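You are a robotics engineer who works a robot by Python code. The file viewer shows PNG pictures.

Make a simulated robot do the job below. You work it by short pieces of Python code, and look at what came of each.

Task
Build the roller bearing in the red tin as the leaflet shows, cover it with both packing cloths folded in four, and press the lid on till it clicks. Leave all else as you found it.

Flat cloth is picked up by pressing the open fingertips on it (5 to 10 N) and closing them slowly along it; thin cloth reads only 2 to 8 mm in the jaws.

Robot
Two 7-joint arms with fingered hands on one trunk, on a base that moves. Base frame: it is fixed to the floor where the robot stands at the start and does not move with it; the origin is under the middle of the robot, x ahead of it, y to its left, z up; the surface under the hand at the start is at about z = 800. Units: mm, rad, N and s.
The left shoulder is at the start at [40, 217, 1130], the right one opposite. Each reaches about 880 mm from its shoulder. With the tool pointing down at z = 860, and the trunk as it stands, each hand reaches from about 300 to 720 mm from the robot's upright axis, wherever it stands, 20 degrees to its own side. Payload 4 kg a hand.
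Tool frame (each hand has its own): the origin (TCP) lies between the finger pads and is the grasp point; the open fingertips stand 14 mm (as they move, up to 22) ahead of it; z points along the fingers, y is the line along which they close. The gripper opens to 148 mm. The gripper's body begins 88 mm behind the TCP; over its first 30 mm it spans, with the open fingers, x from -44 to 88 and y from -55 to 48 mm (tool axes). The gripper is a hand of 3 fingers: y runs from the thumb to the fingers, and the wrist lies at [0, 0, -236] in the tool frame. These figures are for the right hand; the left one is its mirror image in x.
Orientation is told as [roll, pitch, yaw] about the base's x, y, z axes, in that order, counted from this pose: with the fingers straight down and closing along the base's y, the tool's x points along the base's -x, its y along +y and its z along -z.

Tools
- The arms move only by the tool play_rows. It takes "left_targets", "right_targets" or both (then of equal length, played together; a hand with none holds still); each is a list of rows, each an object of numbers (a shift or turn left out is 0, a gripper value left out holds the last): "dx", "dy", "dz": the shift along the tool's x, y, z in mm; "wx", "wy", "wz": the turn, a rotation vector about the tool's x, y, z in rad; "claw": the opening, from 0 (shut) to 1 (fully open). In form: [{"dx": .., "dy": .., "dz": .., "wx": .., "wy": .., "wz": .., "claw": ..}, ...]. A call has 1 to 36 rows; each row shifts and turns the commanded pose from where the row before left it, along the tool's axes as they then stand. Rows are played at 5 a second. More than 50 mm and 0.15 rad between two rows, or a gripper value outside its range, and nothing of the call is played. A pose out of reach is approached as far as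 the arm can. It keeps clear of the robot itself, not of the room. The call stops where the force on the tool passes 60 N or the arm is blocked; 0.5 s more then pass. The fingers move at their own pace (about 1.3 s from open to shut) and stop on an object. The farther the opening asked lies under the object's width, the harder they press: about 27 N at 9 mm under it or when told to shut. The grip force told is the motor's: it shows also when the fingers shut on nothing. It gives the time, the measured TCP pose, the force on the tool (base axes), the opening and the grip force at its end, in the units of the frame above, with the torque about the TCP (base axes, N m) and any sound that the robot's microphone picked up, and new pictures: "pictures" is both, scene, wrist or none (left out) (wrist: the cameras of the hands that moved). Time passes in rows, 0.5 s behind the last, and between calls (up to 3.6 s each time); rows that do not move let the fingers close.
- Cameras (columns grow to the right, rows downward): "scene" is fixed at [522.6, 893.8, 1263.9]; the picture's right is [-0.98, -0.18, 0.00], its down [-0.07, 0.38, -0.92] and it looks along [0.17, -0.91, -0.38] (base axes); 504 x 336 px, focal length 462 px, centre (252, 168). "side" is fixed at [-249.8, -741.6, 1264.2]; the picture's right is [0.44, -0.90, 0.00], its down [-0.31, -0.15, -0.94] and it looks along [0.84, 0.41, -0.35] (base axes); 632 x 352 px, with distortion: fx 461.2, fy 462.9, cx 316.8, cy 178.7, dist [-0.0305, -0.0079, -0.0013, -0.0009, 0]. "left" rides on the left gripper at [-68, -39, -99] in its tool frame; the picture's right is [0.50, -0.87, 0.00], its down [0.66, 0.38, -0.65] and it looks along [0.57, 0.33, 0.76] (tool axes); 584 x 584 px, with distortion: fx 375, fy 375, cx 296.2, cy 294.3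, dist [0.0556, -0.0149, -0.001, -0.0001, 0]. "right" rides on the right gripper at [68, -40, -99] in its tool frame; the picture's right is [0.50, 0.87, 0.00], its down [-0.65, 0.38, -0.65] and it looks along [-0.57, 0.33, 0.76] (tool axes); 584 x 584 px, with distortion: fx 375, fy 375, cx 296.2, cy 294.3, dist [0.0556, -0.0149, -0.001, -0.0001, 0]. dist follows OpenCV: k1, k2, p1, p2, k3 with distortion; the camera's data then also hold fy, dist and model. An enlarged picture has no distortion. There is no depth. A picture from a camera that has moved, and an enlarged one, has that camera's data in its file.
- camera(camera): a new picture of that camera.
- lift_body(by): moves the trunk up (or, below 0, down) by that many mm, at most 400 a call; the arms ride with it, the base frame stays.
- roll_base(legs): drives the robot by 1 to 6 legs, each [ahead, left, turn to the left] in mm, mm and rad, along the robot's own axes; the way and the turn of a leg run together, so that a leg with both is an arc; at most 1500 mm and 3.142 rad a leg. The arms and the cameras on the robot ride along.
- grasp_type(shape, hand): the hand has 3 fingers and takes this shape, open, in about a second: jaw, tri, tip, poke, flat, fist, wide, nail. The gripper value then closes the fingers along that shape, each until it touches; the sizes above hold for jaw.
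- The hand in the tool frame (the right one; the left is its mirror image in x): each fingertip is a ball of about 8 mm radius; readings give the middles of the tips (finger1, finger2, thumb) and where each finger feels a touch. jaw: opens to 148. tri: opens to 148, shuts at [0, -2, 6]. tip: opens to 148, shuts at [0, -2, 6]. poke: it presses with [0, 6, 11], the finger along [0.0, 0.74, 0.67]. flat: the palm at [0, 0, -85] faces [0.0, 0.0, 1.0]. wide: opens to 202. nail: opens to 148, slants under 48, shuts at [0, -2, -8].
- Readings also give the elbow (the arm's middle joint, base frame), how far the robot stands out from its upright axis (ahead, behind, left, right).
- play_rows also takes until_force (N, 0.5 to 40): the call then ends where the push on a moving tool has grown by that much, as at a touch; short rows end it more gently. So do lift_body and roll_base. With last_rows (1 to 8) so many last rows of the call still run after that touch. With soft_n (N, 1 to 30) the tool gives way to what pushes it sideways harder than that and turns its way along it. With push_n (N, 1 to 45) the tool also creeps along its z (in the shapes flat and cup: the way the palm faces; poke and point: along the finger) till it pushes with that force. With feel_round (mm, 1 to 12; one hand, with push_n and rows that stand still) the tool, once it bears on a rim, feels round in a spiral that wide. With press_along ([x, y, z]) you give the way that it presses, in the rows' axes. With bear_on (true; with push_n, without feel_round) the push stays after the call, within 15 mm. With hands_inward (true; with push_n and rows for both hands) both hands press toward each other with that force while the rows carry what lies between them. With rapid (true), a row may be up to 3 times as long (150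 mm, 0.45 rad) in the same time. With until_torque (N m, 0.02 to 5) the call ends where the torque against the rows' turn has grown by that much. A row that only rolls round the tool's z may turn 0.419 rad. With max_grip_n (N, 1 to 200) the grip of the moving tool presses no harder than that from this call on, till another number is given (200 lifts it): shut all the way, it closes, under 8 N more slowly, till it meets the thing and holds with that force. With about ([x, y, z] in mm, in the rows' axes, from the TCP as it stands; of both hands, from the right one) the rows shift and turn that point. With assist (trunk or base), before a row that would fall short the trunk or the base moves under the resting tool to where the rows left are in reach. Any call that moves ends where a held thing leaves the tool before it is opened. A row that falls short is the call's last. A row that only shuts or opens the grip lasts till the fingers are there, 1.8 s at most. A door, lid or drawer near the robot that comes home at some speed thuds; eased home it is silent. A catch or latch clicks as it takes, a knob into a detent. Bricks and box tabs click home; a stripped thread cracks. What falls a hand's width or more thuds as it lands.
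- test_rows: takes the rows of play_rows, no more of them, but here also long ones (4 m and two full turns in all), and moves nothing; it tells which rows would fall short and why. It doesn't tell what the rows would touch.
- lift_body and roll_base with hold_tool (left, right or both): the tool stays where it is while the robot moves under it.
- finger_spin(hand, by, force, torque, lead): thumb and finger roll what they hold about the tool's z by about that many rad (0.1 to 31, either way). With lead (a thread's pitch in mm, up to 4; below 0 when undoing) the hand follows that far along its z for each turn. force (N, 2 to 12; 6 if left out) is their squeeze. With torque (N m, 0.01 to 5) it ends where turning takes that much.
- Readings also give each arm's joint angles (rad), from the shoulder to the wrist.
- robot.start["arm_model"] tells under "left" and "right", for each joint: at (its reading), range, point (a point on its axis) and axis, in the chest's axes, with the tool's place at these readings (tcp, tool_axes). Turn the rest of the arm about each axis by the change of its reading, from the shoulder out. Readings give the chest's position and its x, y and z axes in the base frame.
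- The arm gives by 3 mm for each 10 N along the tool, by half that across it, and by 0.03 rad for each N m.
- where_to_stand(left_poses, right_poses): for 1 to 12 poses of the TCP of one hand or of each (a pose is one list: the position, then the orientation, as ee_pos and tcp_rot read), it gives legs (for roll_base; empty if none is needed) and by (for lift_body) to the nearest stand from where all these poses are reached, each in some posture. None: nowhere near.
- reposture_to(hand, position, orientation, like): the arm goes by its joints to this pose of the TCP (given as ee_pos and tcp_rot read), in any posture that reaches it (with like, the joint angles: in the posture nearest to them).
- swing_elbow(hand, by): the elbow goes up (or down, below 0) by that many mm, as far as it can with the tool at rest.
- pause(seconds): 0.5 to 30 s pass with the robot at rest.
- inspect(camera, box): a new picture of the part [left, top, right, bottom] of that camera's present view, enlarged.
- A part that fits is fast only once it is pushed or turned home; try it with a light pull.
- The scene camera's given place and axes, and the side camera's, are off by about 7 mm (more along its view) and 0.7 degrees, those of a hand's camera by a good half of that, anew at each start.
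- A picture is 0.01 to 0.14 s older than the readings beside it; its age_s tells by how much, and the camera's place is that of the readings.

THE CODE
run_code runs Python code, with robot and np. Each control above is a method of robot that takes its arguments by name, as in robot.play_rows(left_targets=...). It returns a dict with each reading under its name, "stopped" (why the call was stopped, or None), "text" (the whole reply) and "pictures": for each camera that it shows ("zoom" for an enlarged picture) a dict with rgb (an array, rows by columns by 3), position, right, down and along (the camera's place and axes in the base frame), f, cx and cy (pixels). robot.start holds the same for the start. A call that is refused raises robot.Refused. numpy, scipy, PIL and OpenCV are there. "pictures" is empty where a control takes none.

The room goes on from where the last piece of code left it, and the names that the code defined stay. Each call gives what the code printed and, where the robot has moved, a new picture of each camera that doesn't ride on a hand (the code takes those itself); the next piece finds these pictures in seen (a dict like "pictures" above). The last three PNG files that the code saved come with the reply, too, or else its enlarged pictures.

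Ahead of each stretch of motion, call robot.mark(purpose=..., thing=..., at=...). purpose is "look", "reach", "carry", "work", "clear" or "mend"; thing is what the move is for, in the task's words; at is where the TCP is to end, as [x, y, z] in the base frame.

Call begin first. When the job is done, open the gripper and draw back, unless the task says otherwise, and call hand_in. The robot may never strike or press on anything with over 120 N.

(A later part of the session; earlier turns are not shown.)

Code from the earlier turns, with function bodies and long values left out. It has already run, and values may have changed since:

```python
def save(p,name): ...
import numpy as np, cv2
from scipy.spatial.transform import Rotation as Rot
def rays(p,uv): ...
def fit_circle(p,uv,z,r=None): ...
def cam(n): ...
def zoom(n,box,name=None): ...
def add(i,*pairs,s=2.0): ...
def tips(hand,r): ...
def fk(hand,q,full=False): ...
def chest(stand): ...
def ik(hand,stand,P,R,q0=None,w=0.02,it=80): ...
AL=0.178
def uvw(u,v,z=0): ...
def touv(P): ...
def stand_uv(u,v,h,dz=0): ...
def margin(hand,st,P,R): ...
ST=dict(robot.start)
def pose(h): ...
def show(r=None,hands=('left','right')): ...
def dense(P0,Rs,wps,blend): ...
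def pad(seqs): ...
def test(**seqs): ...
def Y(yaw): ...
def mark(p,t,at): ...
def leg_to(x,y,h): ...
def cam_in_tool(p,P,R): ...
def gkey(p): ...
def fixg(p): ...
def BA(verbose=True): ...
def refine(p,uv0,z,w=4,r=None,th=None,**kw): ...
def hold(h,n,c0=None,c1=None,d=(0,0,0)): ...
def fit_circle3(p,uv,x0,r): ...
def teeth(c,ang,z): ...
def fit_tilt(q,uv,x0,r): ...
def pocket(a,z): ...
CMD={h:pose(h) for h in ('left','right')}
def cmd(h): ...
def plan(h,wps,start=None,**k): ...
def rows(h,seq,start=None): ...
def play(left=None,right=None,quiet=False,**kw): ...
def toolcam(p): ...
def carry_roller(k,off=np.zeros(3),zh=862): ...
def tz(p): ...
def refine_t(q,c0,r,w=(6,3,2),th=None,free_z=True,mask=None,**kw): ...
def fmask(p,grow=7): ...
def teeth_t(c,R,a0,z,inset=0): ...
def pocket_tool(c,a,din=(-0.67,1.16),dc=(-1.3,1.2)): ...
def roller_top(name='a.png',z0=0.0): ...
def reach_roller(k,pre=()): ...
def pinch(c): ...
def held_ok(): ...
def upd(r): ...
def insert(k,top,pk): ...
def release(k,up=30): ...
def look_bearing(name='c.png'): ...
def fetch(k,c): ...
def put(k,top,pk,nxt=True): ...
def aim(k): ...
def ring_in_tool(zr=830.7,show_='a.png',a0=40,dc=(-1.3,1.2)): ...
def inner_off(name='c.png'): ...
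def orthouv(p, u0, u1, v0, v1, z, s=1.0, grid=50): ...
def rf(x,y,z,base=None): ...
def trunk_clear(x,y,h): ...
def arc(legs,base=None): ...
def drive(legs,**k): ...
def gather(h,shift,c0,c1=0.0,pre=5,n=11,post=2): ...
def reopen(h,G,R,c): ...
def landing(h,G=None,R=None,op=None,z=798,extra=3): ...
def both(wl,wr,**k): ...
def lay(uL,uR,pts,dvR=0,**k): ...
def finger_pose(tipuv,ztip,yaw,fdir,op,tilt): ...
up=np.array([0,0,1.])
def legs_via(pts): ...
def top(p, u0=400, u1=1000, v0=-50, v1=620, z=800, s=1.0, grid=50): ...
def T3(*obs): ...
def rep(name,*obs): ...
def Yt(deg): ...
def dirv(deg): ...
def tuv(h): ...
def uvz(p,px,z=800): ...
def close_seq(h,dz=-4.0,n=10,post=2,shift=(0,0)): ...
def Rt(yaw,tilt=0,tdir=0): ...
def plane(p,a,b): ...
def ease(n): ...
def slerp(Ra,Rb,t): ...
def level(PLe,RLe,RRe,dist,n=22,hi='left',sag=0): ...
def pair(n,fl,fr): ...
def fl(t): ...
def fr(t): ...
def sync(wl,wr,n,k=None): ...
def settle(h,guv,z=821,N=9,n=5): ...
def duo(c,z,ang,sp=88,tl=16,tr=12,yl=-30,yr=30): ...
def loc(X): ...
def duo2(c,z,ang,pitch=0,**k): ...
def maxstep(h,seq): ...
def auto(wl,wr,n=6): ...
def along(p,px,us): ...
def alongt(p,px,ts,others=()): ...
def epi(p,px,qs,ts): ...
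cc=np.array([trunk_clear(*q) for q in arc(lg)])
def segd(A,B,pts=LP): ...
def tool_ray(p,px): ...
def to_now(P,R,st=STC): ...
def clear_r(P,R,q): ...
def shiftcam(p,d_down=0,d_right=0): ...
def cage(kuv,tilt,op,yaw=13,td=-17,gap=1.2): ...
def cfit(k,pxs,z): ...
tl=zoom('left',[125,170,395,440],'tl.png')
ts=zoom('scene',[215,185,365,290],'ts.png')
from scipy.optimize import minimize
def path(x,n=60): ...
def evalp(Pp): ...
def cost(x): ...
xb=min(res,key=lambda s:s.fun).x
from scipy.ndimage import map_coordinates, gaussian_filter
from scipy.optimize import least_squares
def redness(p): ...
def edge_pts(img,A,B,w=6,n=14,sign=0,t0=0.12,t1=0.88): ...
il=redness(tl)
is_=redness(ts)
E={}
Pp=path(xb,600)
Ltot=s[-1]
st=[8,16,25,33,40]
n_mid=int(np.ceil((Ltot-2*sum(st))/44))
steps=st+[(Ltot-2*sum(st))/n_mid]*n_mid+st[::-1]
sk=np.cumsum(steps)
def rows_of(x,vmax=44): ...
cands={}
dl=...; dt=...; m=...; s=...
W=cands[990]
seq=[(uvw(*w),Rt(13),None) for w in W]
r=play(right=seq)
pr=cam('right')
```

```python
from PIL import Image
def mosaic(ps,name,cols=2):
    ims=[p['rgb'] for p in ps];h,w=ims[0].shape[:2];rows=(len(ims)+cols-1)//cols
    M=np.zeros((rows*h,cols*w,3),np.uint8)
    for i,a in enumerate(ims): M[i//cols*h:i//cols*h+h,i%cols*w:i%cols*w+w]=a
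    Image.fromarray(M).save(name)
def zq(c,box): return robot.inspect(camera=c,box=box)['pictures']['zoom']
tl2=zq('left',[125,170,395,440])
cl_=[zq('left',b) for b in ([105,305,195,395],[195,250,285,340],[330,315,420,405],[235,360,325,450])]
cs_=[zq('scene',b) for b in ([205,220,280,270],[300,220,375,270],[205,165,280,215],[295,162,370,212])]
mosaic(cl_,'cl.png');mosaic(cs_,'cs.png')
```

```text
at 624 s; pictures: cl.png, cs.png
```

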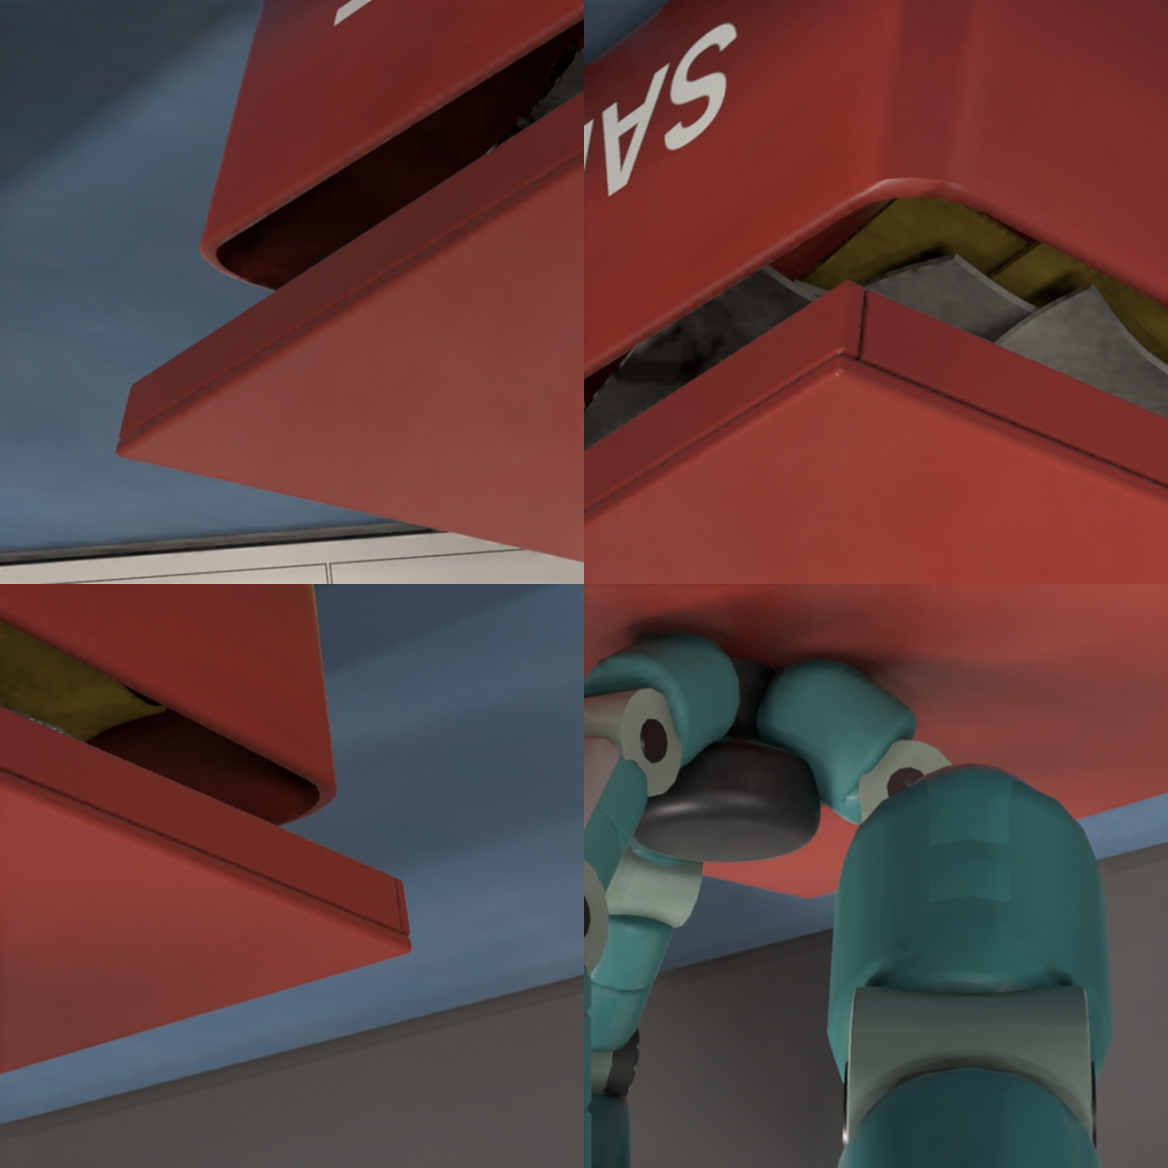

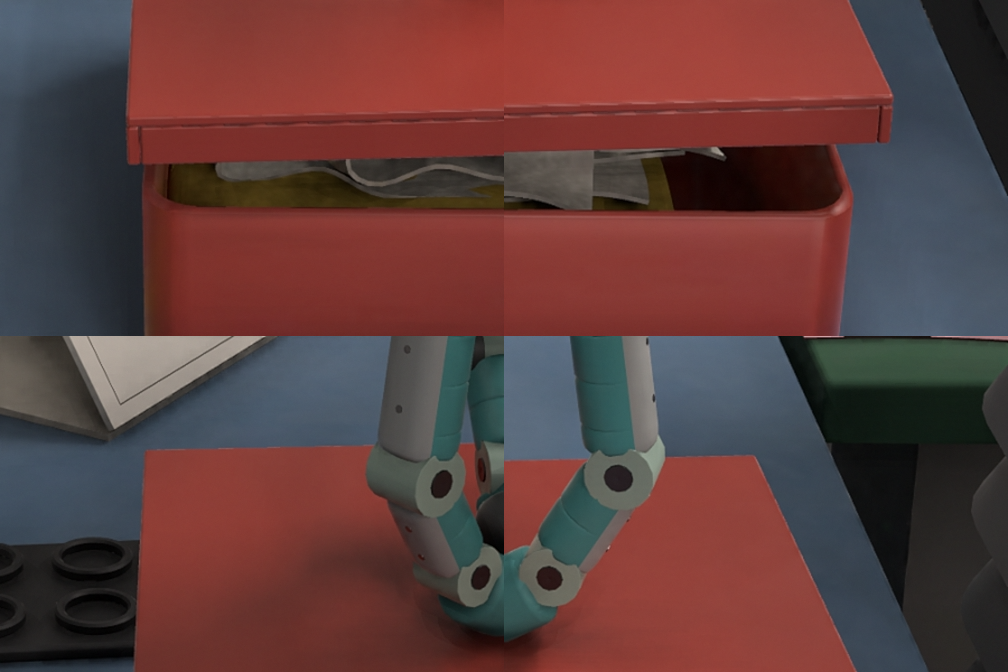

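```python
def gray(p): return gaussian_filter(p['rgb'][...,0].astype(float),0.8)
def ray1(p,px):
    o,d=rays(p,[px]);return np.array(o).reshape(-1,3)[0],np.array(d).reshape(-1,3)[0]
def to_t(X): X=np.array(X,float);return np.r_[touv(X),X[2]]
def rayt(p,px): o,d=ray1(p,px);return to_t(o),to_t(d)
def show_pts(p,pts,name):
    import cv2
    a=cv2.resize(p['rgb'],None,fx=2,fy=2,interpolation=cv2.INTER_CUBIC)
    for x,y in pts: cv2.circle(a,(int(2*x+0.5),int(2*y+0.5)),2,(0,255,0),-1)
    Image.fromarray(a).save(name)
gl=gray(tl);gs=gray(ts);gl2=gray(tl2)
RIM=[] # (camera key, side, pic, pts)
RIM+=[('l0','R',tl,E['l_right']),('l0','B',tl,E['l_back']),('s','R',ts,E['s_right']),('s','F',ts,E['s_front']),('s','B',ts,E['s_back'])]
RIM+=[('l0','F',tl,np.r_[edge_pts(gl,(36,377),(135,312),w=6,n=6,t0=0.15,t1=0.8),edge_pts(il,(150,303),(205,265),w=6,n=3)]),('l0','L',tl,edge_pts(il,(330,263),(490,350),w=5,n=10)),('s','L',ts,edge_pts(is_,(80,210),(350,212),w=4,n=10))]
RIM+=[('l1','F',cl_[0],edge_pts(gray(cl_[0]),(222,243),(583,17),w=12,n=8)),('l1','F',cl_[1],edge_pts(redness(cl_[1]),(30,358),(180,267),w=12,n=4)),
      ('l1','L',cl_[1],edge_pts(redness(cl_[1]),(400,208),(583,305),w=12,n=5)),('l1','L',cl_[2],edge_pts(redness(cl_[2]),(0,32),(130,103),w=12,n=4))]
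for k,sd_,p,e in RIM:
    uv=np.array([uvz(p,px,863.5) for px in e]);ax=1 if sd_ in 'RL' else 0;print(k,sd_,uv[:,ax].round(1))
show_pts(tl,np.vstack([e for k,s_,p,e in RIM if k=='l0']),'a.png')
import cv2
m=np.zeros(gl.shape,np.uint8);cv2.fillPoly(m,[np.array([(20,370),(45,255),(270,95),(555,270),(562,378),(285,228),(245,228)])],255)
Wm=np.eye(2,3,dtype=np.float32);cc,Wm=cv2.findTransformECC(il.astype(np.float32),redness(tl2).astype(np.float32),Wm,cv2.MOTION_AFFINE,(3,200,1e-6),m,3);print(cc,Wm)
print(np.array(tl2['position'])-tl['position'])
```

```text
l0 R [-41.7 -41.8 -41.7 -41.7 -41.7 -41.4 -41.4 -41.3 -41.4 -41.3 -41.2 -41.2 -41.1 -41.1]
l0 B [708.8 707.9 708.  708.  707.9 708.  708.1 707.9 708.1 708.  708.1 708.2 708.  708. ]
s R [-36.4 -36.2 -35.4 -35.2 -35.3 -35.2 -35.1 -35.  -34.8 -34.5 -33.8 -33.4 -33.4 -33.5]
s F [504.3 504.5 504.4 504.3 504.3 504.3 504.4 504.2 504.3 504.3 504.2 504.3 504.3 504.3]
s B [705.  705.  705.  705.  705.  705.1 705.2 705.3 705.3 705.5 705.3 705.4 705.4 705.5]
l0 F [511.2 511.  511.  511.  511.1 511.  512.9 510.4 510.4]
l0 L [158.5 157.9 158.  158.1 158.  157.9 157.8 157.8 157.9 158. ]
s L [161.9 159.9 158.8 159.  159.3 163.9 159.6 159.9 160.2 163.2]
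Traceback (most recent call last):
  File "code271", line 18, in <module>
    uv=np.array([uvz(p,px,863.5) for px in e]);ax=1 if sd_ in 'RL' else 0;print(k,sd_,uv[:,ax].round(1))
                 ~~~^^^^^^^^^^^^
  File "code132", line 1, in uvz
    def uvz(p,px,z=800): return np.array(touv(onz(fixg(p),px,z)))
                                                  ~~~~^^^
KeyError: 'cam'
at 624 s; pictures: none, as the robot has not moved
```

```python
for p in cl_+[tl2]: p['cam']=tl['cam']
for p in cs_: p['cam']=ts['cam']
print(tl['cam'],np.array(fixg(tl)['position'])-tl['position'],np.array(fixg(ts)['position'])-ts['position'])
RIM=[x for x in RIM if not (x[0]=='s' and x[1]=='L')]
RIM+=[('s','L',cs_[0],edge_pts(gray(cs_[0]),(200,208),(500,209),w=5,n=8)),('s','L',cs_[1],edge_pts(gray(cs_[1]),(170,210),(300,211),w=5,n=4))]
for k,sd_,p,e in RIM[5:]:
    uv=np.array([uvz(p,px,863.5) for px in e]);ax=1 if sd_ in 'RL' else 0;print(k,sd_,uv[:,ax].round(1))
import cv2
m=np.zeros(gl.shape,np.uint8);cv2.fillPoly(m,[np.array([(20,370),(45,255),(270,95),(555,270),(562,378),(285,228),(245,228)])],255)
Wm=np.eye(2,3,dtype=np.float32);cc,Wm=cv2.findTransformECC(il.astype(np.float32),redness(tl2).astype(np.float32),Wm,cv2.MOTION_AFFINE,(3,200,1e-6),m,3);print(cc,Wm)
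print(np.array(tl2['position'])-tl['position'])
TIE=[((x,y),tuple(Wm@np.array([x,y,1.]))) for x,y in [(40,330),(130,240),(265,215),(270,120),(540,280),(545,360)]]
TIEX=[None]*6
def fit_all(RIM,LIDPTS,TIE,tl2,verbose=True):
    rim=[(k,s_,*rayt(fixg(p),px)) for k,s_,p,e in RIM for px in e]
    lid=[(k,c,*rayt(fixg(p),px)) for k,c,p,px in LIDPTS]
    tie=[(rayt(fixg(tl),a),rayt(fixg(tl2),b),dist) for (a,b),dist in zip(TIE,(400,330,275,315,410,400))]
    def corr(k,o,d,x):
        if k=='s': return o+x[0:3],Rot.from_rotvec(x[3:6]).apply(d)
        o=o+x[6:9];w=x[9:12].copy()
        if k=='l1': o=o+x[12:15];w=w+x[15:18]
        return o,Rot.from_rotvec(w).apply(d)
    def res(x):
        out=[];tu,tv,ty,am=x[18:22];Rz=Rot.from_euler('z',ty).as_matrix();C=np.array([tu,tv,862.])
        for k,s_,o,d in rim:
            o,d=corr(k,o,d,x);nrm={'F':(-1,0,0),'B':(1,0,0),'R':(0,-1,0),'L':(0,1,0)}[s_];nrm=Rz@np.array(nrm,float);e=np.cross([0,0,1.],nrm)
            n=np.cross(d,e);n/=np.linalg.norm(n);n*=np.sign(n[2]);out.append(((o-(C+am*nrm))@n-1.5)/0.25)
        Lc=x[22:25];LR=Rot.from_rotvec(x[25:28]).as_matrix();hs,ht=x[28:30]
        for k,c,o,d in lid:
            o,d=corr(k,o,d,x);X=Lc+LR@np.array([c[0]*hs,c[1]*hs,c[2]*ht]);out+=list(np.cross(X-o,d)/0.2)
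        for (o0,d0),(o1,d1),dist in tie:
            o0,d0=corr('l0',o0,d0,x);o1,d1=corr('l1',o1,d1,x);out+=list(np.cross(o0+dist*d0-o1,d1)/0.3)
        return np.r_[out,x[0:3]/7,x[3:6]/0.012,x[6:9]/3,x[9:12]/0.007,x[12:15]/1.5,x[15:18]/0.005]
    x0=np.r_[np.zeros(18),607,61,0,98.5,607,61,882,0,0,0,103.3,11]
    s=least_squares(res,x0,loss='soft_l1',x_scale=np.r_[[1]*3,[.003]*3,[1]*3,[.003]*3,[1]*3,[.003]*3,1,1,.003,1,1,1,1,[.003]*3,1,1]);x=s.x
    print('cams',x[:18].round(3));print('tin',x[18:22].round(3),'lid',x[22:25].round(2),'rot deg',np.degrees(x[25:28]).round(2),'half,height',x[28:30].round(2))
    print('lid - tin: du,dv',(x[22:24]-x[18:20]).round(2),'bottom over rim',round(x[24]-863.5,2),'dyaw deg',round(np.degrees(x[27]-x[20]),2),'rms',np.sqrt(np.mean(s.fun**2)).round(2))
    if verbose: print('lid res',(np.linalg.norm(s.fun[len(rim):len(rim)+3*len(lid)].reshape(-1,3),axis=1)*0.2).round(2))
    return x
LIDPTS=[('l1',(-1,-1,0),cl_[0],(132,385)),('l1',(-1,-1,1),cl_[0],(114,456)),('l1',(-1,1,0),cl_[1],(266,280)),('l1',(-1,1,1),cl_[1],(257,371)),
 ('l1',(1,1,0),cl_[2],(402,296)),('l1',(1,1,1),cl_[2],(413,368)),('l1',(1,-1,1),cl_[3],(226,315)),
 ('s',(1,1,0),cs_[0],(128,164)),('s',(1,1,1),cs_[0],(126,120)),('s',(-1,1,0),cs_[1],(387,141)),('s',(-1,1,1),cs_[1],(388,94)),('s',(1,-1,1),cs_[2],(145,114)),('s',(-1,-1,1),cs_[3],(251,119))]
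X1=fit_all(RIM,LIDPTS,TIE,tl2)
print(tuv('right'),ST['right_tcp_rot'])
```

```text
left [-1.11   1.698 -2.338] [-11.068  -1.788   0.175]
l0 F [511.2 511.  511.  511.  511.1 511.  512.9 510.4 510.4]
l0 L [158.5 157.9 158.  158.1 158.  157.9 157.8 157.8 157.9 158. ]
l1 F [508.7 508.7 508.7 508.7 508.7 508.7 508.8 508.8]
l1 F [508.7 508.6 508.5 508.7]
l1 L [160.4 161.  161.3 161.  161.1]
l1 L [161.1 161.1 161.1 161.5]
s L [162.  162.3 162.6 162.8 162.7 162.2 163.2 163.4]
s L [163.8 163.9 164.1 164.2]
0.9991384803858331 [[ 1.     0.002 -1.93 ]
 [ 0.     0.998  1.834]]
[-1.2  2.5 -2.1]
cams [ 5.381 -5.855 -3.883 -0.001  0.007  0.002 -0.812  0.858 -0.602  0.003 -0.003  0.003  0.812 -2.189  1.754  0.001  0.     0.001]
tin [608.591  62.328   0.001  98.734] lid [610.33  59.96 880.83] rot deg [-0.15  0.91  1.91] half,height [103.62  12.4 ]
lid - tin: du,dv [ 1.74 -2.36] bottom over rim 17.33 dyaw deg 1.88 rms 0.73
lid res [0.04 0.19 0.1  0.08 0.16 0.14 0.14 0.06 0.55 0.4  0.34 0.07 0.22]
[607.9  60.  908.6] [0.0, 0.0, 0.405]
at 624 s; pictures: none, as the robot has not moved
```

```python
def lid_target(x,gap):
    P,R=cmd('right');Rw=Rot.from_euler('z',AL).as_matrix()
    Rl=Rot.from_rotvec(x[25:28]).as_matrix();Rt_=Rot.from_euler('z',x[20]).as_matrix();dR=Rw@Rt_@Rl.T@Rw.T
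    C=P-up*27.5;d=uvw(x[18]-x[22],x[19]-x[23],863.5+gap-x[24])
    return C+d+dR@(P-C),dR@R
P1,R1=lid_target(X1,3.0);P0,R0_=cmd('right');print(touv(P1),P1[2])
seq=[]
for t,tz in zip((0.4,0.8,1,1),(0.2,0.55,0.87,1)):
    p=P0+(P1-P0)*t;p[2]=P0[2]+(P1[2]-P0[2])*tz;seq.append((p,slerp(R0_,R1,t),None))
mark('carry','lid',P1)
r=play(right=seq)
def corner_zooms(bl,bs):
    a=[zq('left',b) for b in bl];b_=[zq('scene',b) for b in bs]
    for p in a: p['cam']='left'
    for p in b_: p['cam']=ts['cam']
    mosaic(a,'cl.png');mosaic(b_,'cs.png');return a,b_
cl2,cs2=corner_zooms(([105,295,195,385],[195,235,285,325],[330,305,420,395],[235,350,325,440]),([205,225,280,275],[300,225,375,275],[205,170,280,220],[295,170,370,220]))
tl3=zq('left',[125,170,395,440]);tl3['cam']='left'
```

```text
[604.828  63.298] 895.6667877760533
t 625.3 stopped None base [199.7, -110.2, 0.184] chest [203.4, -103.7, 1137.0] [('right_touch', [[6.1, 5.5, 1.9], [-7.6, 4.8, 3.4], [0.7, -14.6, 1.7]])]
  right [584.1, 169.0, 894.6] [-0.005, -0.011, 0.372] F [0.5, 0.1, -1.1] T [0.01, 0.02, 0.03] w 21.6 gf 20.1 q [1.497, -0.321, -1.492, 1.203, 2.121, -2.011, 0.415] elb [581.7, -111.0, 1116.4]
   meas-cmd right [ 0.  -0.4 -1.1]
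at 625 s; pictures: scene, side, cl.png, cs.png
```

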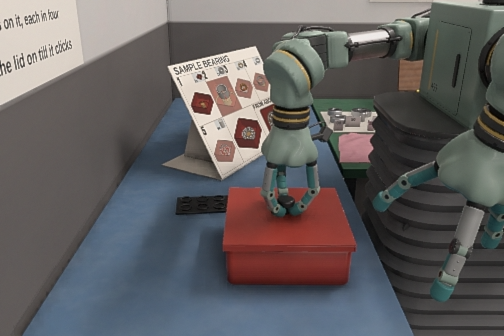

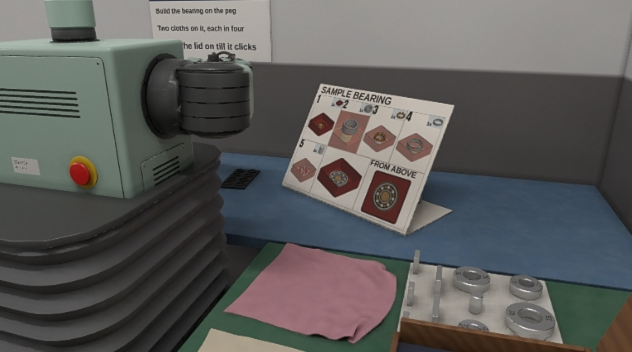

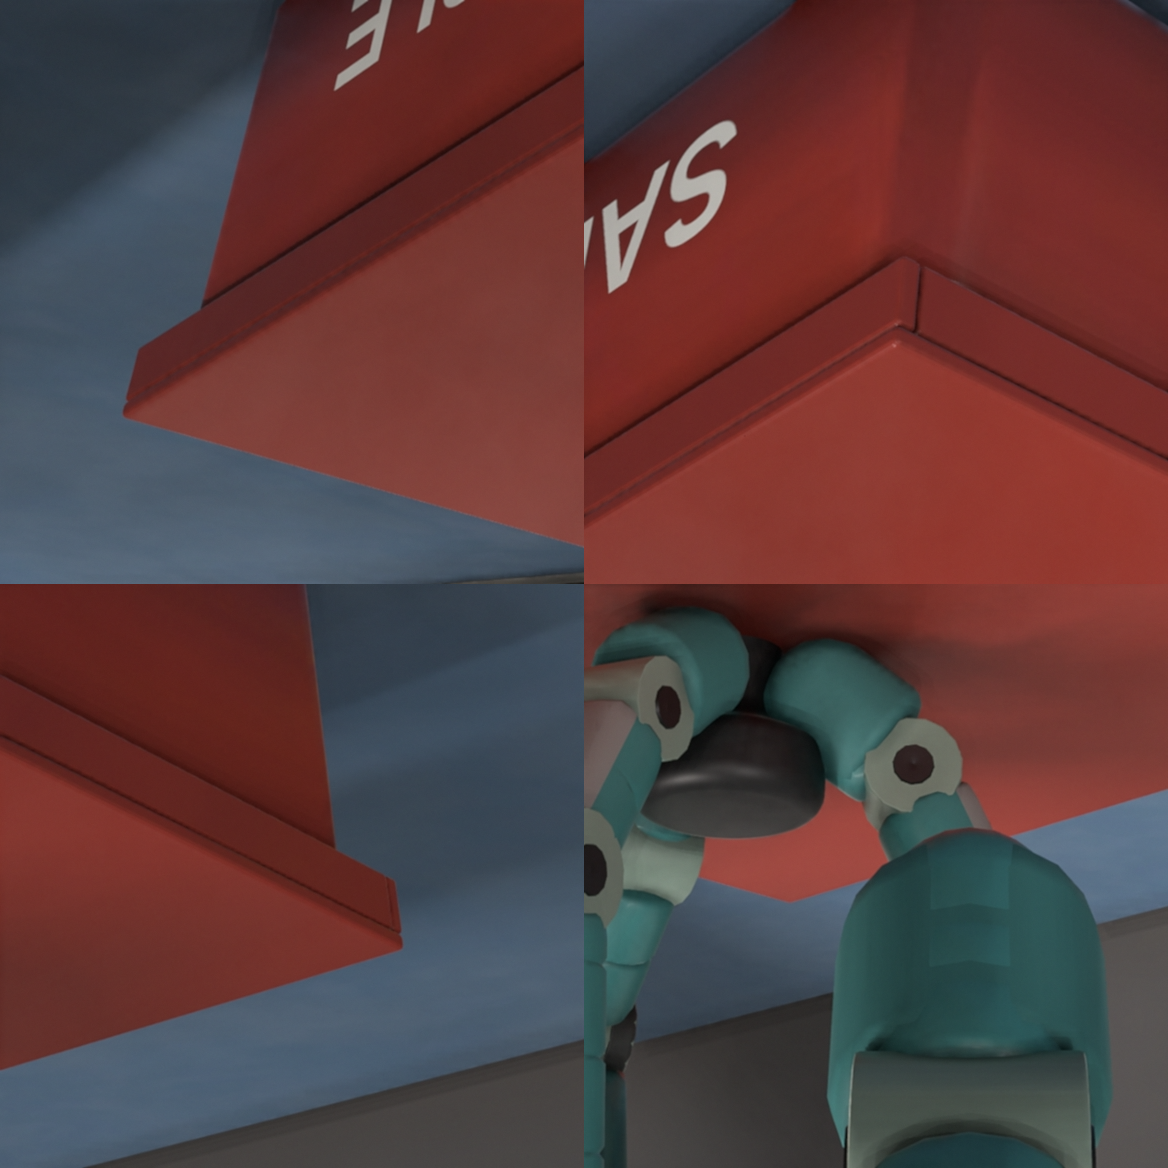

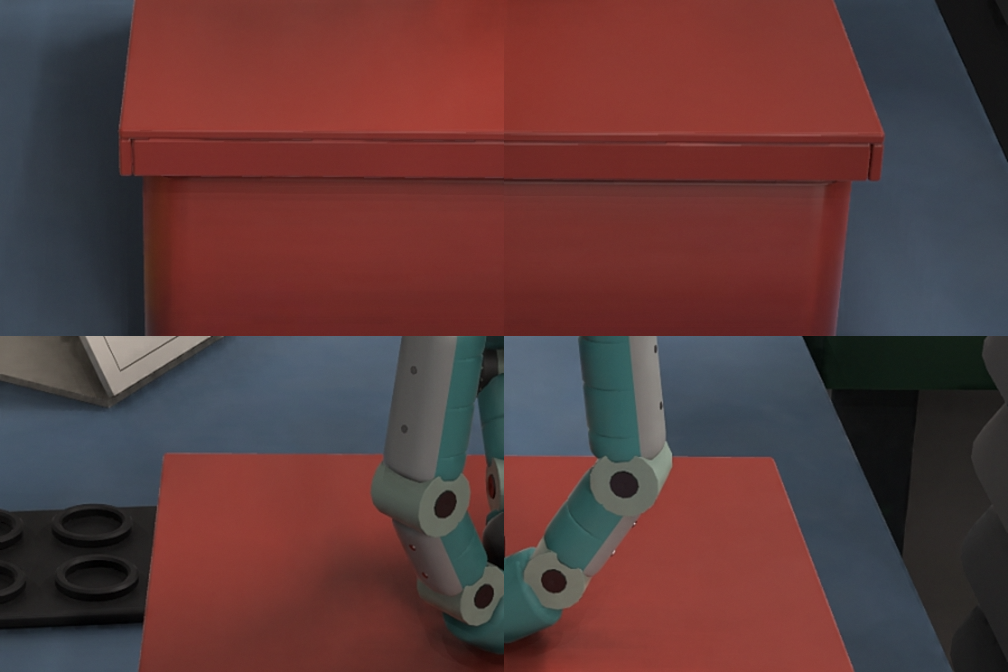

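```python
m=np.zeros(gl.shape,np.uint8);cv2.fillPoly(m,[np.array([(20,345),(45,255),(270,95),(555,270),(560,345),(285,205),(245,205)])],255)
W3=np.eye(2,3,dtype=np.float32);cc,W3=cv2.findTransformECC(redness(tl2).astype(np.float32),redness(tl3).astype(np.float32),W3,cv2.MOTION_EUCLIDEAN,(3,200,1e-6),m,3);print(cc,W3)
def frame(p): return np.array([p['right'],p['down'],p['along']]).T
def as_before(p,now,then):
    Rr=frame(then)@frame(now).T;q=dict(p)
    for k in ('right','down','along'): q[k]=Rr@np.array(p[k])
    q['position']=np.array(then['position']);return q
print(np.array(tl3['position'])-tl2['position'],np.degrees(Rot.from_matrix(frame(tl2)@frame(tl3).T).as_rotvec()))
c2=[as_before(p,tl3,tl2) for p in cl2]
LP2=[('l1',(-1,-1,0),c2[0],(138,348)),('l1',(-1,-1,1),c2[0],(121,417)),('l1',(-1,1,0),c2[1],(322,255)),('l1',(-1,1,1),c2[1],(313,343)),
 ('l1',(1,1,0),c2[2],(394,295)),('l1',(1,1,1),c2[2],(405,364)),('l1',(1,-1,1),c2[3],(208,318)),
 ('s',(1,1,0),cs2[0],(120,175)),('s',(1,1,1),cs2[0],(118,131)),('s',(-1,1,0),cs2[1],(377,181)),('s',(-1,1,1),cs2[1],(380,134)),('s',(1,-1,1),cs2[2],(164,117)),('s',(-1,-1,1),cs2[3],(270,122))]
X2=fit_all(RIM,LP2,TIE,tl2)
```

```text
0.999769074716112 [[ 1.    -0.     0.042]
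 [ 0.     1.    -0.033]]
[0. 0. 0.] [ 0.006  0.002 -0.007]
cams [ 5.293 -5.822 -3.835 -0.001  0.008  0.002 -0.803  0.855 -0.763  0.003 -0.003  0.003  0.745 -2.08   1.451  0.001 -0.     0.001]
tin [608.549  62.256   0.001  98.761] lid [608.73  62.29 866.73] rot deg [-0.25  0.12 -0.11] half,height [103.71  12.49]
lid - tin: du,dv [0.18 0.03] bottom over rim 3.23 dyaw deg -0.16 rms 0.71
lid res [0.2  0.07 0.11 0.1  0.27 0.05 0.35 0.16 0.42 0.22 0.23 0.09 0.29]
at 625 s; pictures: none, as the robot has not moved
```

```python
P1,R1=lid_target(X2,3.23);P0,R0_=cmd('right')
seq=[(P1-up*d,R1,None) for d in (1.5,3.5,6,8.5,11,13.5,16)]
mark('work','lid (press it on till it clicks)',P1-up*13)
r=play(right=seq,until_force=12)
print(tuv('right'),r.get('right_touch'),[(k,r[k]) for k in r if 'sound' in k or 'heard' in k]);print([l for l in r['text'].split('\n') if 'right' not in l and 'left' not in l])
ll=zoom('left',[110,190,410,490],'ll.png');ls=zoom('scene',[205,170,375,295],'ls.png')
```

```text
t 627.1 stopped None base [199.7, -110.2, 0.184] chest [202.7, -104.1, 1138.5] [('right_touch', [[6.5, 5.7, 1.1], [-7.3, 4.6, 3.6], [2.7, -15.2, 3.9]])]
  right [584.5, 169.9, 882.6] [0.0, -0.018, 0.375] F [-0.3, -0.8, 9.4] T [-0.12, 0.01, -0.03] w 22.3 gf 19.9 q [1.47, -0.318, -1.499, 1.206, 2.079, -1.99, 0.405] elb [583.3, -115.0, 1107.3]
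   meas-cmd right [0.6 0.7 2.9]
[605.3  63.7 882.6] [[6.5, 5.7, 1.1], [-7.3, 4.6, 3.6], [2.7, -15.2, 3.9]] []
['time: 627.1', 'robot x, y, heading: [199.7, -110.2, 0.184]', 'stands out: [483.0, 276.0, 640.0, 283.0]', 'chest position: [202.7, -104.1, 1138.5]', 'chest axes: [[0.9845, 0.1755, -0.0021], [-0.1755, 0.9845, -0.0025], [0.0017, 0.0029, 1.0]]']
at 627 s; pictures: scene, side, ll.png, ls.png
```

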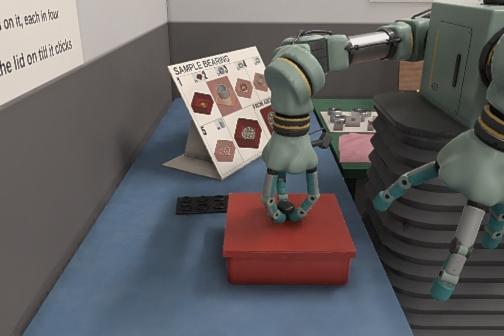

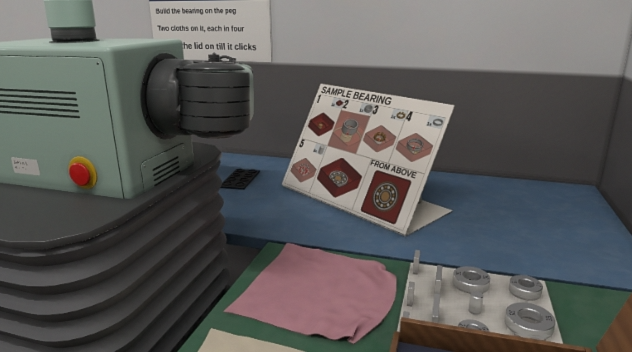

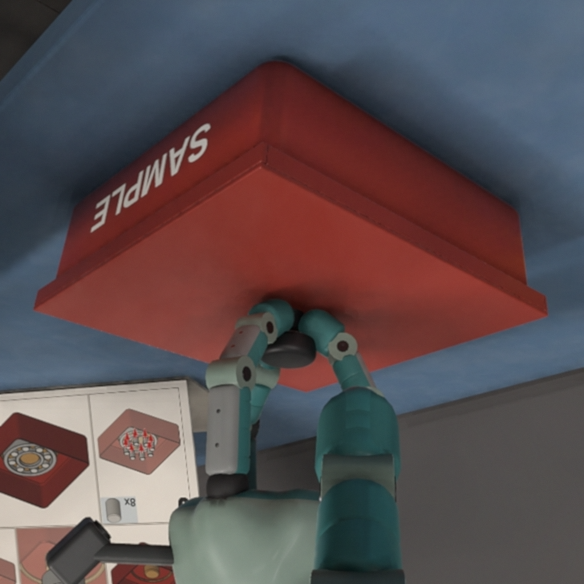

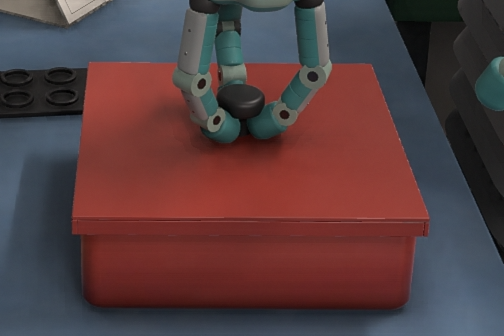

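```python
P0,R0_=cmd('right')
r=play(right=[(P0,R0_,None)]*6,push_n=28)
print(tuv('right'),r.get('right_touch'));print(r['text'])
ll=zoom('left',[110,190,410,490],'ll.png');ls=zoom('scene',[205,170,375,295],'ls.png')
```

```text
t 628.6 stopped None base [199.7, -110.2, 0.184] chest [199.7, -105.8, 1138.6] [('right_touch', [[5.8, 4.0, 2.7], [-7.9, 5.8, 6.1], [2.1, -14.9, 3.5]]), ('heard', 'snap')]
  right [585.0, 170.0, 880.6] [0.003, -0.021, 0.372] F [-2.5, -2.0, 27.8] T [-0.1, -0.01, -0.06] w 23.7 gf 20.5 q [1.464, -0.321, -1.499, 1.197, 2.07, -1.984, 0.396] elb [581.6, -113.4, 1104.2]
   meas-cmd right [0. 0. 0.]
[605.9  63.7 880.6] [[5.8, 4.0, 2.7], [-7.9, 5.8, 6.1], [2.1, -14.9, 3.5]]
time: 628.6
left_ee_pos: [378.6, 364.1, 966.0]
left_tcp_rot: [0.173, 0.257, 3.081]
left_contact_force: [-0.1, 0.2, 0.2]
left_mean force: [0.05, -0.13, -0.25]
left_torque: [-0.04, -0.03, 0.04]
left_grip_width: 147.3
left_grip_force: 0.0
left_shape: jaw
left_fingertips: [[-70.7, 40.8, 6.6], [71.2, 40.9, 6.1], [0.8, -81.8, 5.7]]
left_joint angles: [2.426, 1.929, -1.948, 2.325, -2.157, 2.236, 1.03]
left_elbow: [84.0, 448.0, 1053.0]
right_ee_pos: [585.0, 170.0, 880.6]
right_tcp_rot: [0.003, -0.021, 0.372]
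right_contact_force: [-2.5, -2.0, 27.8]
right_mean force: [-2.54, -2.53, 22.01]
right_torque: [-0.1, -0.01, -0.06]
right_grip_width: 23.7
right_grip_force: 20.5
right_shape: jaw
right_fingertips: [[10.6, 6.0, 2.4], [-11.1, 6.8, 2.8], [0.1, -14.5, 2.2]]
right_touch: [[5.8, 4.0, 2.7], [-7.9, 5.8, 6.1], [2.1, -14.9, 3.5]]
right_joint angles: [1.464, -0.321, -1.499, 1.197, 2.07, -1.984, 0.396]
right_elbow: [581.6, -113.4, 1104.2]
right joints allow a turn about the tool's z of: [2.967, -2.967]
trunk travel left (down, up): [-305.0, 200.0]
robot x, y, heading: [199.7, -110.2, 0.184]
stands out: [482.0, 276.0, 639.0, 285.0]
chest position: [199.7, -105.8, 1138.6]
chest axes: [[0.9845, 0.1754, -0.0002], [-0.1754, 0.9845, -0.0015], [-0.0001, 0.0015, 1.0]]
heard: snap
at 629 s; pictures: scene, side, ll.png, ls.png
```

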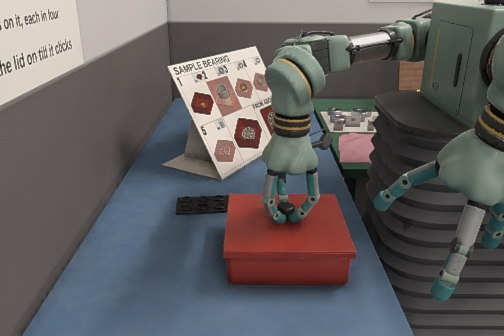

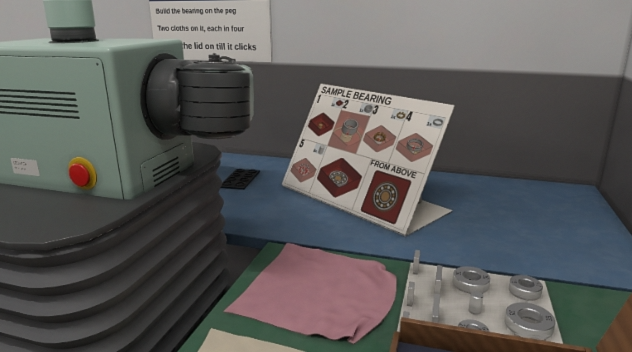

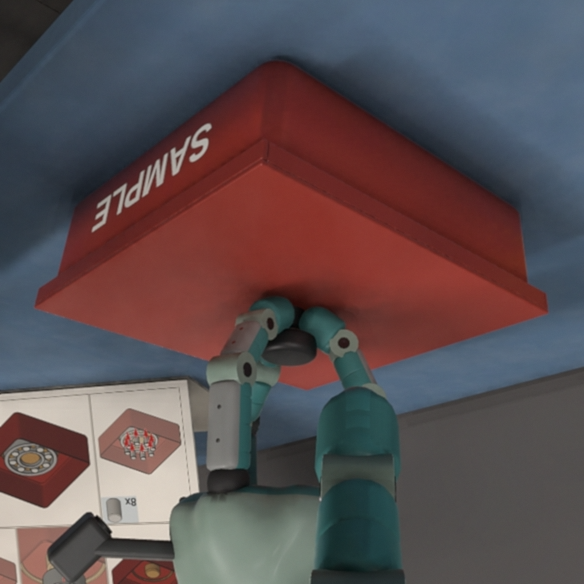

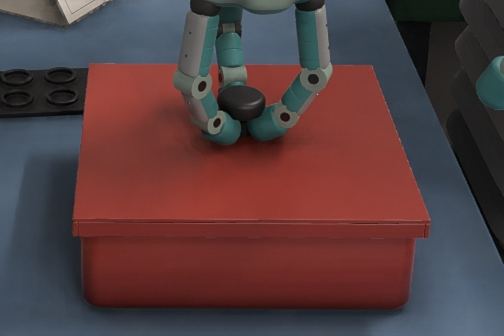

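```python
r0=upd(robot.pause(seconds=0.5));print(tuv('right'),r0['right_contact_force'],r0.get('right_mean force'))
before=zq('scene',[205,225,375,300])
```

```text
[605.9  63.7 880.6] [-2.6, -3.4, 27.7] [-2.28, -2.34, 28.55]
at 629 s; pictures: scene, side, 1034_zoom.png
```

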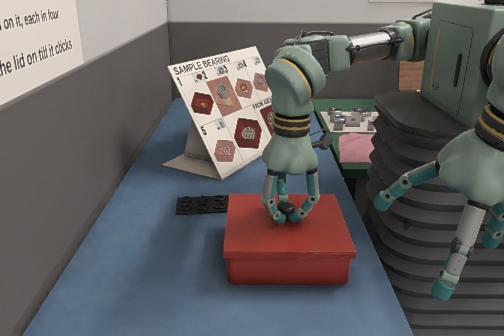

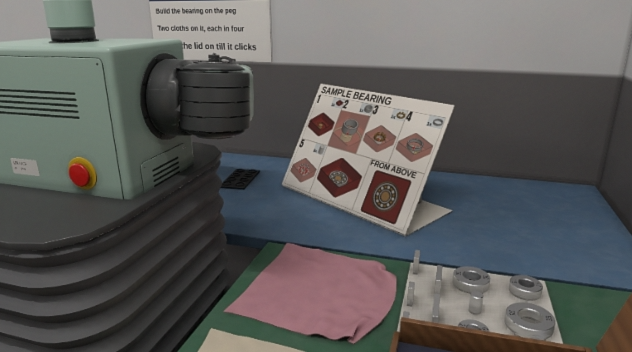

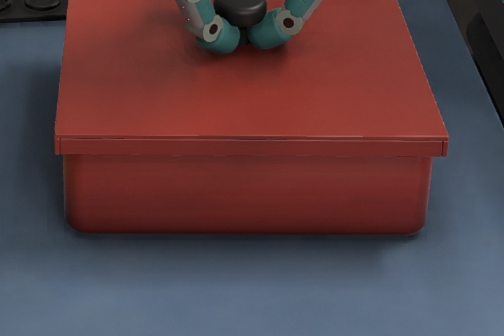

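```python
mark('work','lid (light pull to check it holds)',pose('right')[0]+up*2.5)
P0,R0_=cmd('right')
r=play(right=[(P0+up*1.2,R0_,None),(P0+up*2.5,R0_,None),(P0+up*2.5,R0_,None),(P0+up*2.5,R0_,None)])
print(tuv('right'),r.get('right_mean force'),r.get('heard'))
```

```text
t 629.9 stopped None base [199.7, -110.2, 0.184] chest [200.1, -104.6, 1139.0] [('right_touch', [[6.3, 3.2, 1.6], [-7.9, 4.4, 6.0], [2.1, -15.0, 4.0]])]
  right [585.0, 170.1, 880.7] [0.002, -0.021, 0.371] F [-3.0, -1.9, 21.8] T [-0.08, 0.01, -0.07] w 23.7 gf 20.1 q [1.466, -0.319, -1.501, 1.201, 2.072, -1.983, 0.398] elb [584.0, -114.8, 1108.0]
   meas-cmd right [ 0.   0.1 -2.4]
[605.9  63.8 880.7] [-3.14, -2.44, 21.65] None
at 630 s; pictures: scene, side
```

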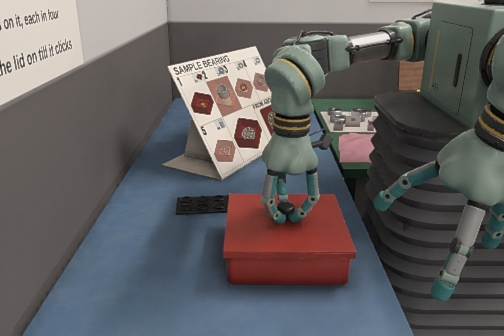

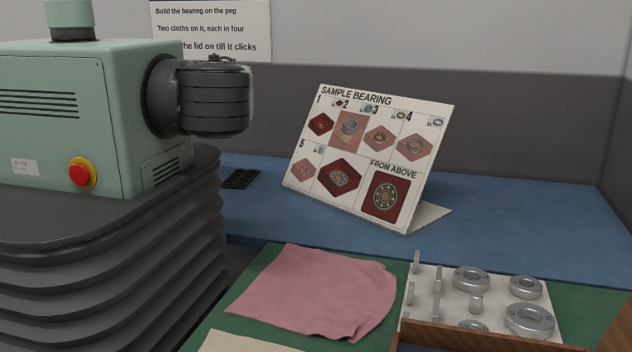

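```python
P0,R0_=cmd('right')
r=play(right=[(P0+up*d,R0_,None) for d in (3.5,7,9.6,9.6,9.6)])
print(tuv('right'),r.get('right_mean force'),r.get('heard'))
after=zq('scene',[205,225,375,300])
d=np.abs(after['rgb'].astype(int)-before['rgb']).sum(2);print(d[120:170].mean(),d[220:245].mean())
for p in (before,after):
    g=gray(p);print(edge_pts(g,(70,155),(430,156),w=5,n=6)[:,1].round(1),edge_pts(redness(p),(90,234),(400,235),w=5,n=4)[:,1].round(1))
```

```text
t 631.0 stopped None base [199.7, -110.2, 0.184] chest [202.5, -104.4, 1137.2] [('right_touch', [[7.1, 4.5, 2.5], [-8.5, 5.2, 3.6], [1.2, -15.3, 1.3]])]
  right [585.1, 170.1, 881.0] [0.003, -0.015, 0.372] F [-2.9, 0.3, 1.7] T [0.09, 0.07, -0.05] w 22.9 gf 20.1 q [1.47, -0.314, -1.501, 1.211, 2.079, -1.983, 0.403] elb [585.6, -114.3, 1106.4]
   meas-cmd right [  0.1   0.1 -11.7]
[606.   63.8 881. ] [-3.23, 0.38, 1.88] None
4.7149206349206345 2.7454761904761904
[153.5 153.9 155.  154.4 155.2 155.9] [232.7 233.3 233.8 234.4]
[153.8 154.2 155.3 154.7 155.  155.9] [232.7 233.4 233.8 234.3]
at 631 s; pictures: scene, side, 1039_zoom.png
```

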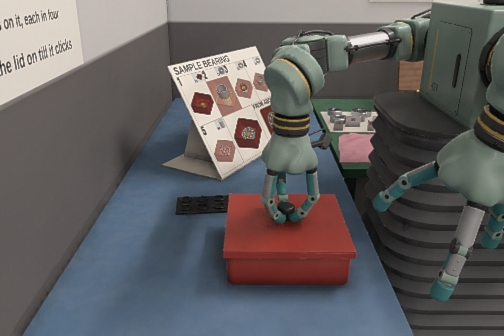

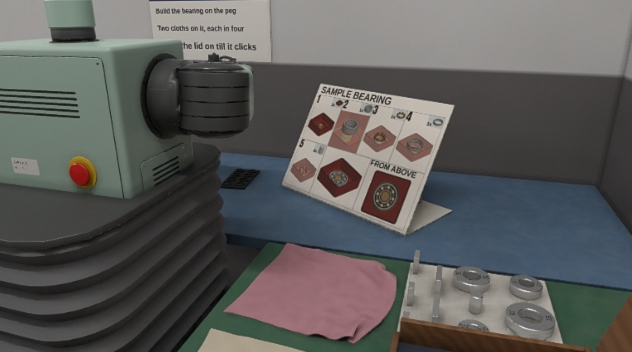

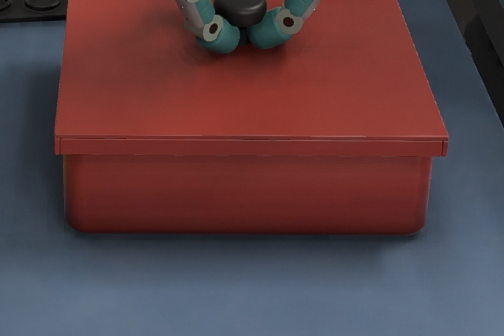

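```python
P0,R0_=cmd('right')
r=play(right=[(P0+up*d,R0_,None) for d in (1.7,3.3,3.3,3.3)])
print(tuv('right'),r.get('right_mean force'),r.get('heard'))
after=zq('scene',[205,225,375,300])
for p in (before,after):
    g=gray(p);print(edge_pts(g,(70,155),(430,156),w=8,n=6)[:,1].round(1),edge_pts(redness(p),(90,234),(400,235),w=8,n=4)[:,1].round(1))
```

```text
t 631.9 stopped None base [199.7, -110.2, 0.184] chest [203.7, -103.3, 1138.1] [('right_touch', [[6.0, 4.9, 1.7], [-8.3, 5.1, 3.9], [1.4, -14.1, -0.5]])]
  right [584.4, 168.7, 881.7] [0.003, -0.015, 0.372] F [-2.5, 1.1, -5.4] T [0.09, 0.02, -0.05] w 22.5 gf 19.7 q [1.471, -0.312, -1.501, 1.216, 2.082, -1.981, 0.405] elb [581.9, -115.7, 1107.7]
   meas-cmd right [ -0.6  -1.3 -14.3]
[605.   62.6 881.7] [-2.41, 1.04, -5.09] None
[153.5 153.9 155.  154.4 155.2 155.9] [232.7 233.3 233.8 234.4]
[153.8 154.2 155.4 154.6 155.1 156. ] [232.7 233.4 233.8 234.3]
at 632 s; pictures: scene, side, 1042_zoom.png
```

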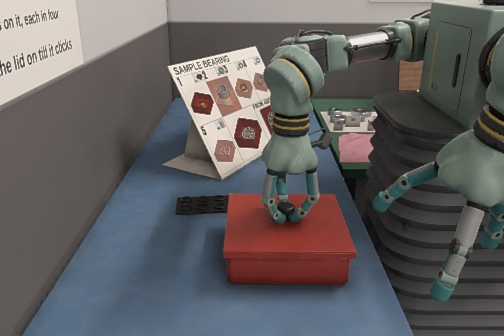

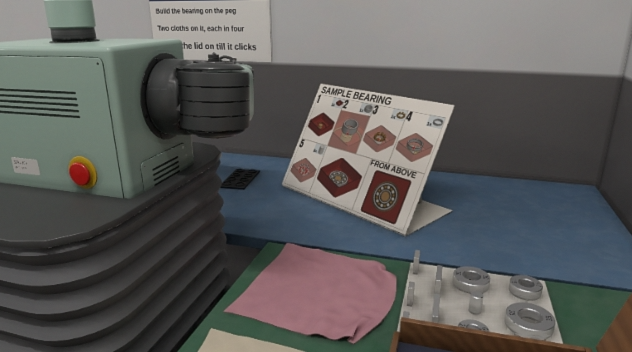

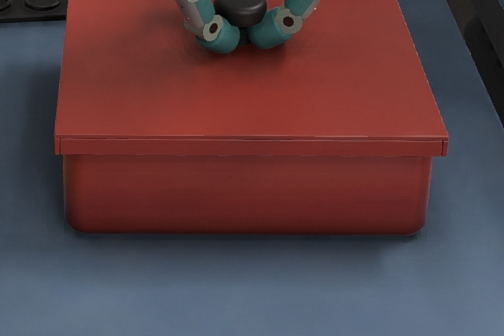

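```python
CMD['right']=(pose('right')[0]+up*2.3,CMD['right'][1]);P0,R0_=cmd('right')
r=play(right=[(P0,R0_,42/148),(P0+up*1,R0_,62/148),(P0+up*2,R0_,62/148)],quiet=True) if False else None
seq=[(P0,R0_,40/148),(P0+up*1,R0_,60/148),(P0+up*2,R0_,70/148)]
seq+=[(uvw(*w),Rt(13),0.55) for w in [(605,62,894),(605,60,912),(603,50,938),(598,25,965),(590,-12,982),(582,-50,989),(575,-82,991),(571,-102,991),(570,-110,991)]]
t=test(right=seq)
mark('clear','lid',seq[-1][0])
r=play(right=seq)
print(r.get('heard'))
ll=zoom('left',[110,170,410,470],'ll.png');ls=zoom('scene',[160,150,400,310],'ls.png');pr=cam('right');save(pr,'r.png')
```

```text
12 rows: every row is in reach
right fingertips at the last pose, as now bent (base frame): [[571.0, -5.0, 988.0], [590.0, 4.0, 988.0], [588.0, -19.0, 988.0]]
t 636.0 stopped None base [199.7, -110.2, 0.184] chest [203.6, -104.1, 1139.4] []
  right [582.8, -7.2, 991.2] [0.004, 0.001, 0.407] F [-0.2, -0.2, -0.3] T [-0.01, -0.01, 0.01] w 81.7 gf 0.1 q [1.726, 0.169, -1.459, 1.862, 2.436, -2.032, 0.586] elb [638.0, -281.1, 1198.9]
   meas-cmd right [2.3 0.1 0.2]
None
at 636 s; pictures: scene, side, ll.png, ls.png, r.png
```

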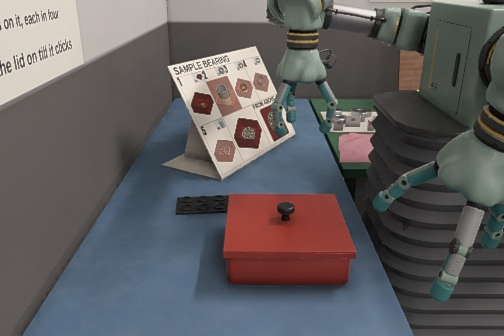

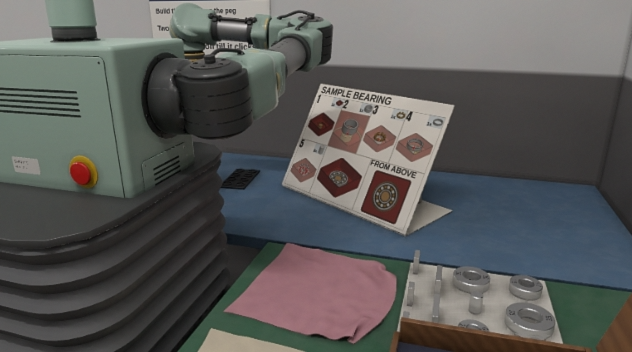

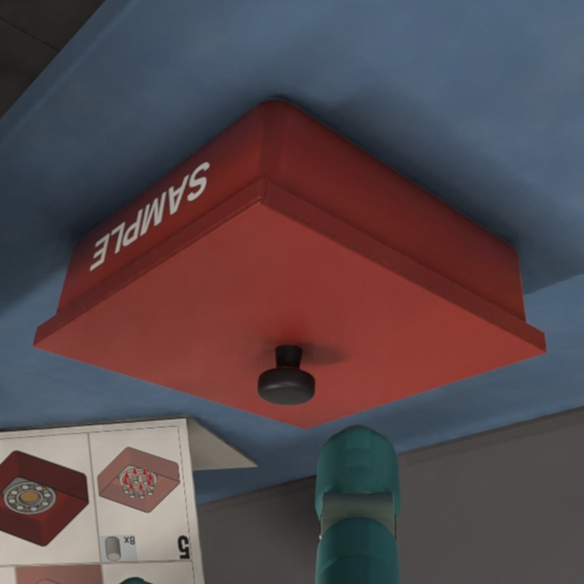

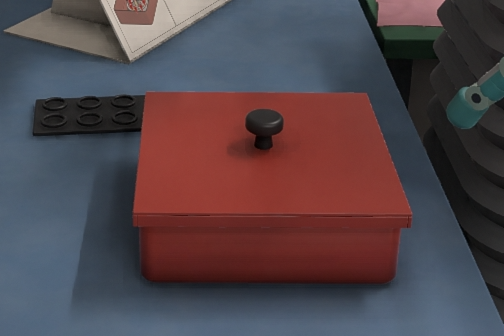

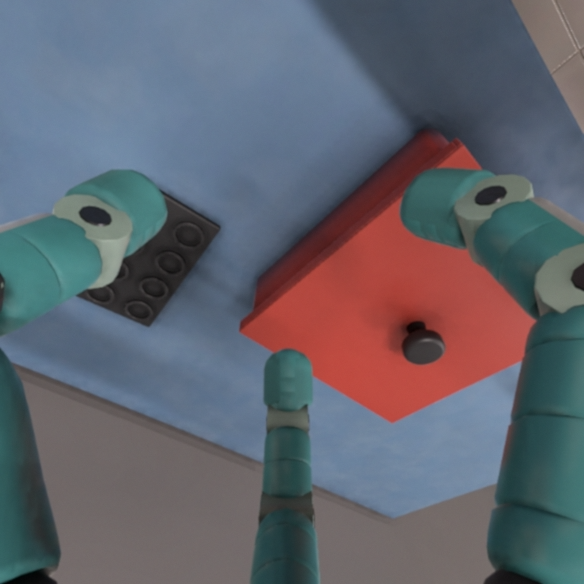

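```python
s0=robot.start['pictures'];s1=cam('scene');d1=cam('side')
Image.fromarray(np.vstack([s0['side']['rgb'],d1['rgb']])).save('a.png')
Image.fromarray(np.hstack([s0['scene']['rgb'],s1['rgb']])).save('b.png')
a=zq('scene',[205,175,375,295]);a['cam']=ts['cam'];save(a,'c.png')
im=redness(a);x=X2
def on_z_corr(px,z):
    o,d=rayt(fixg(a),px);o=o+x[0:3];d=Rot.from_rotvec(x[3:6]).apply(d);return o,d
for nm,A,B,v in [('right edge',(92,52),(372,54),x[19]-103.7),]:
    e=edge_pts(im,A,B,w=6,n=5);print(nm,[round(float(o[2]+(v-o[1])/d[1]*d[2]),1) for o,d in (on_z_corr(px,0) for px in e)])
for nm,A,B,u in [('front edge',(373,55),(428,205),x[18]-103.7)]:
    e=edge_pts(im,A,B,w=6,n=5);print(nm,[round(float(o[2]+(u-o[0])/d[0]*d[2]),1) for o,d in (on_z_corr(px,0) for px in e)])
```

```text
right edge [866.3, 866.3, 866.4, 866.4, 866.5]
front edge [865.4, 866.1, 866.1, 866.4, 866.4]
at 636 s; pictures: a.png, b.png, c.png
```

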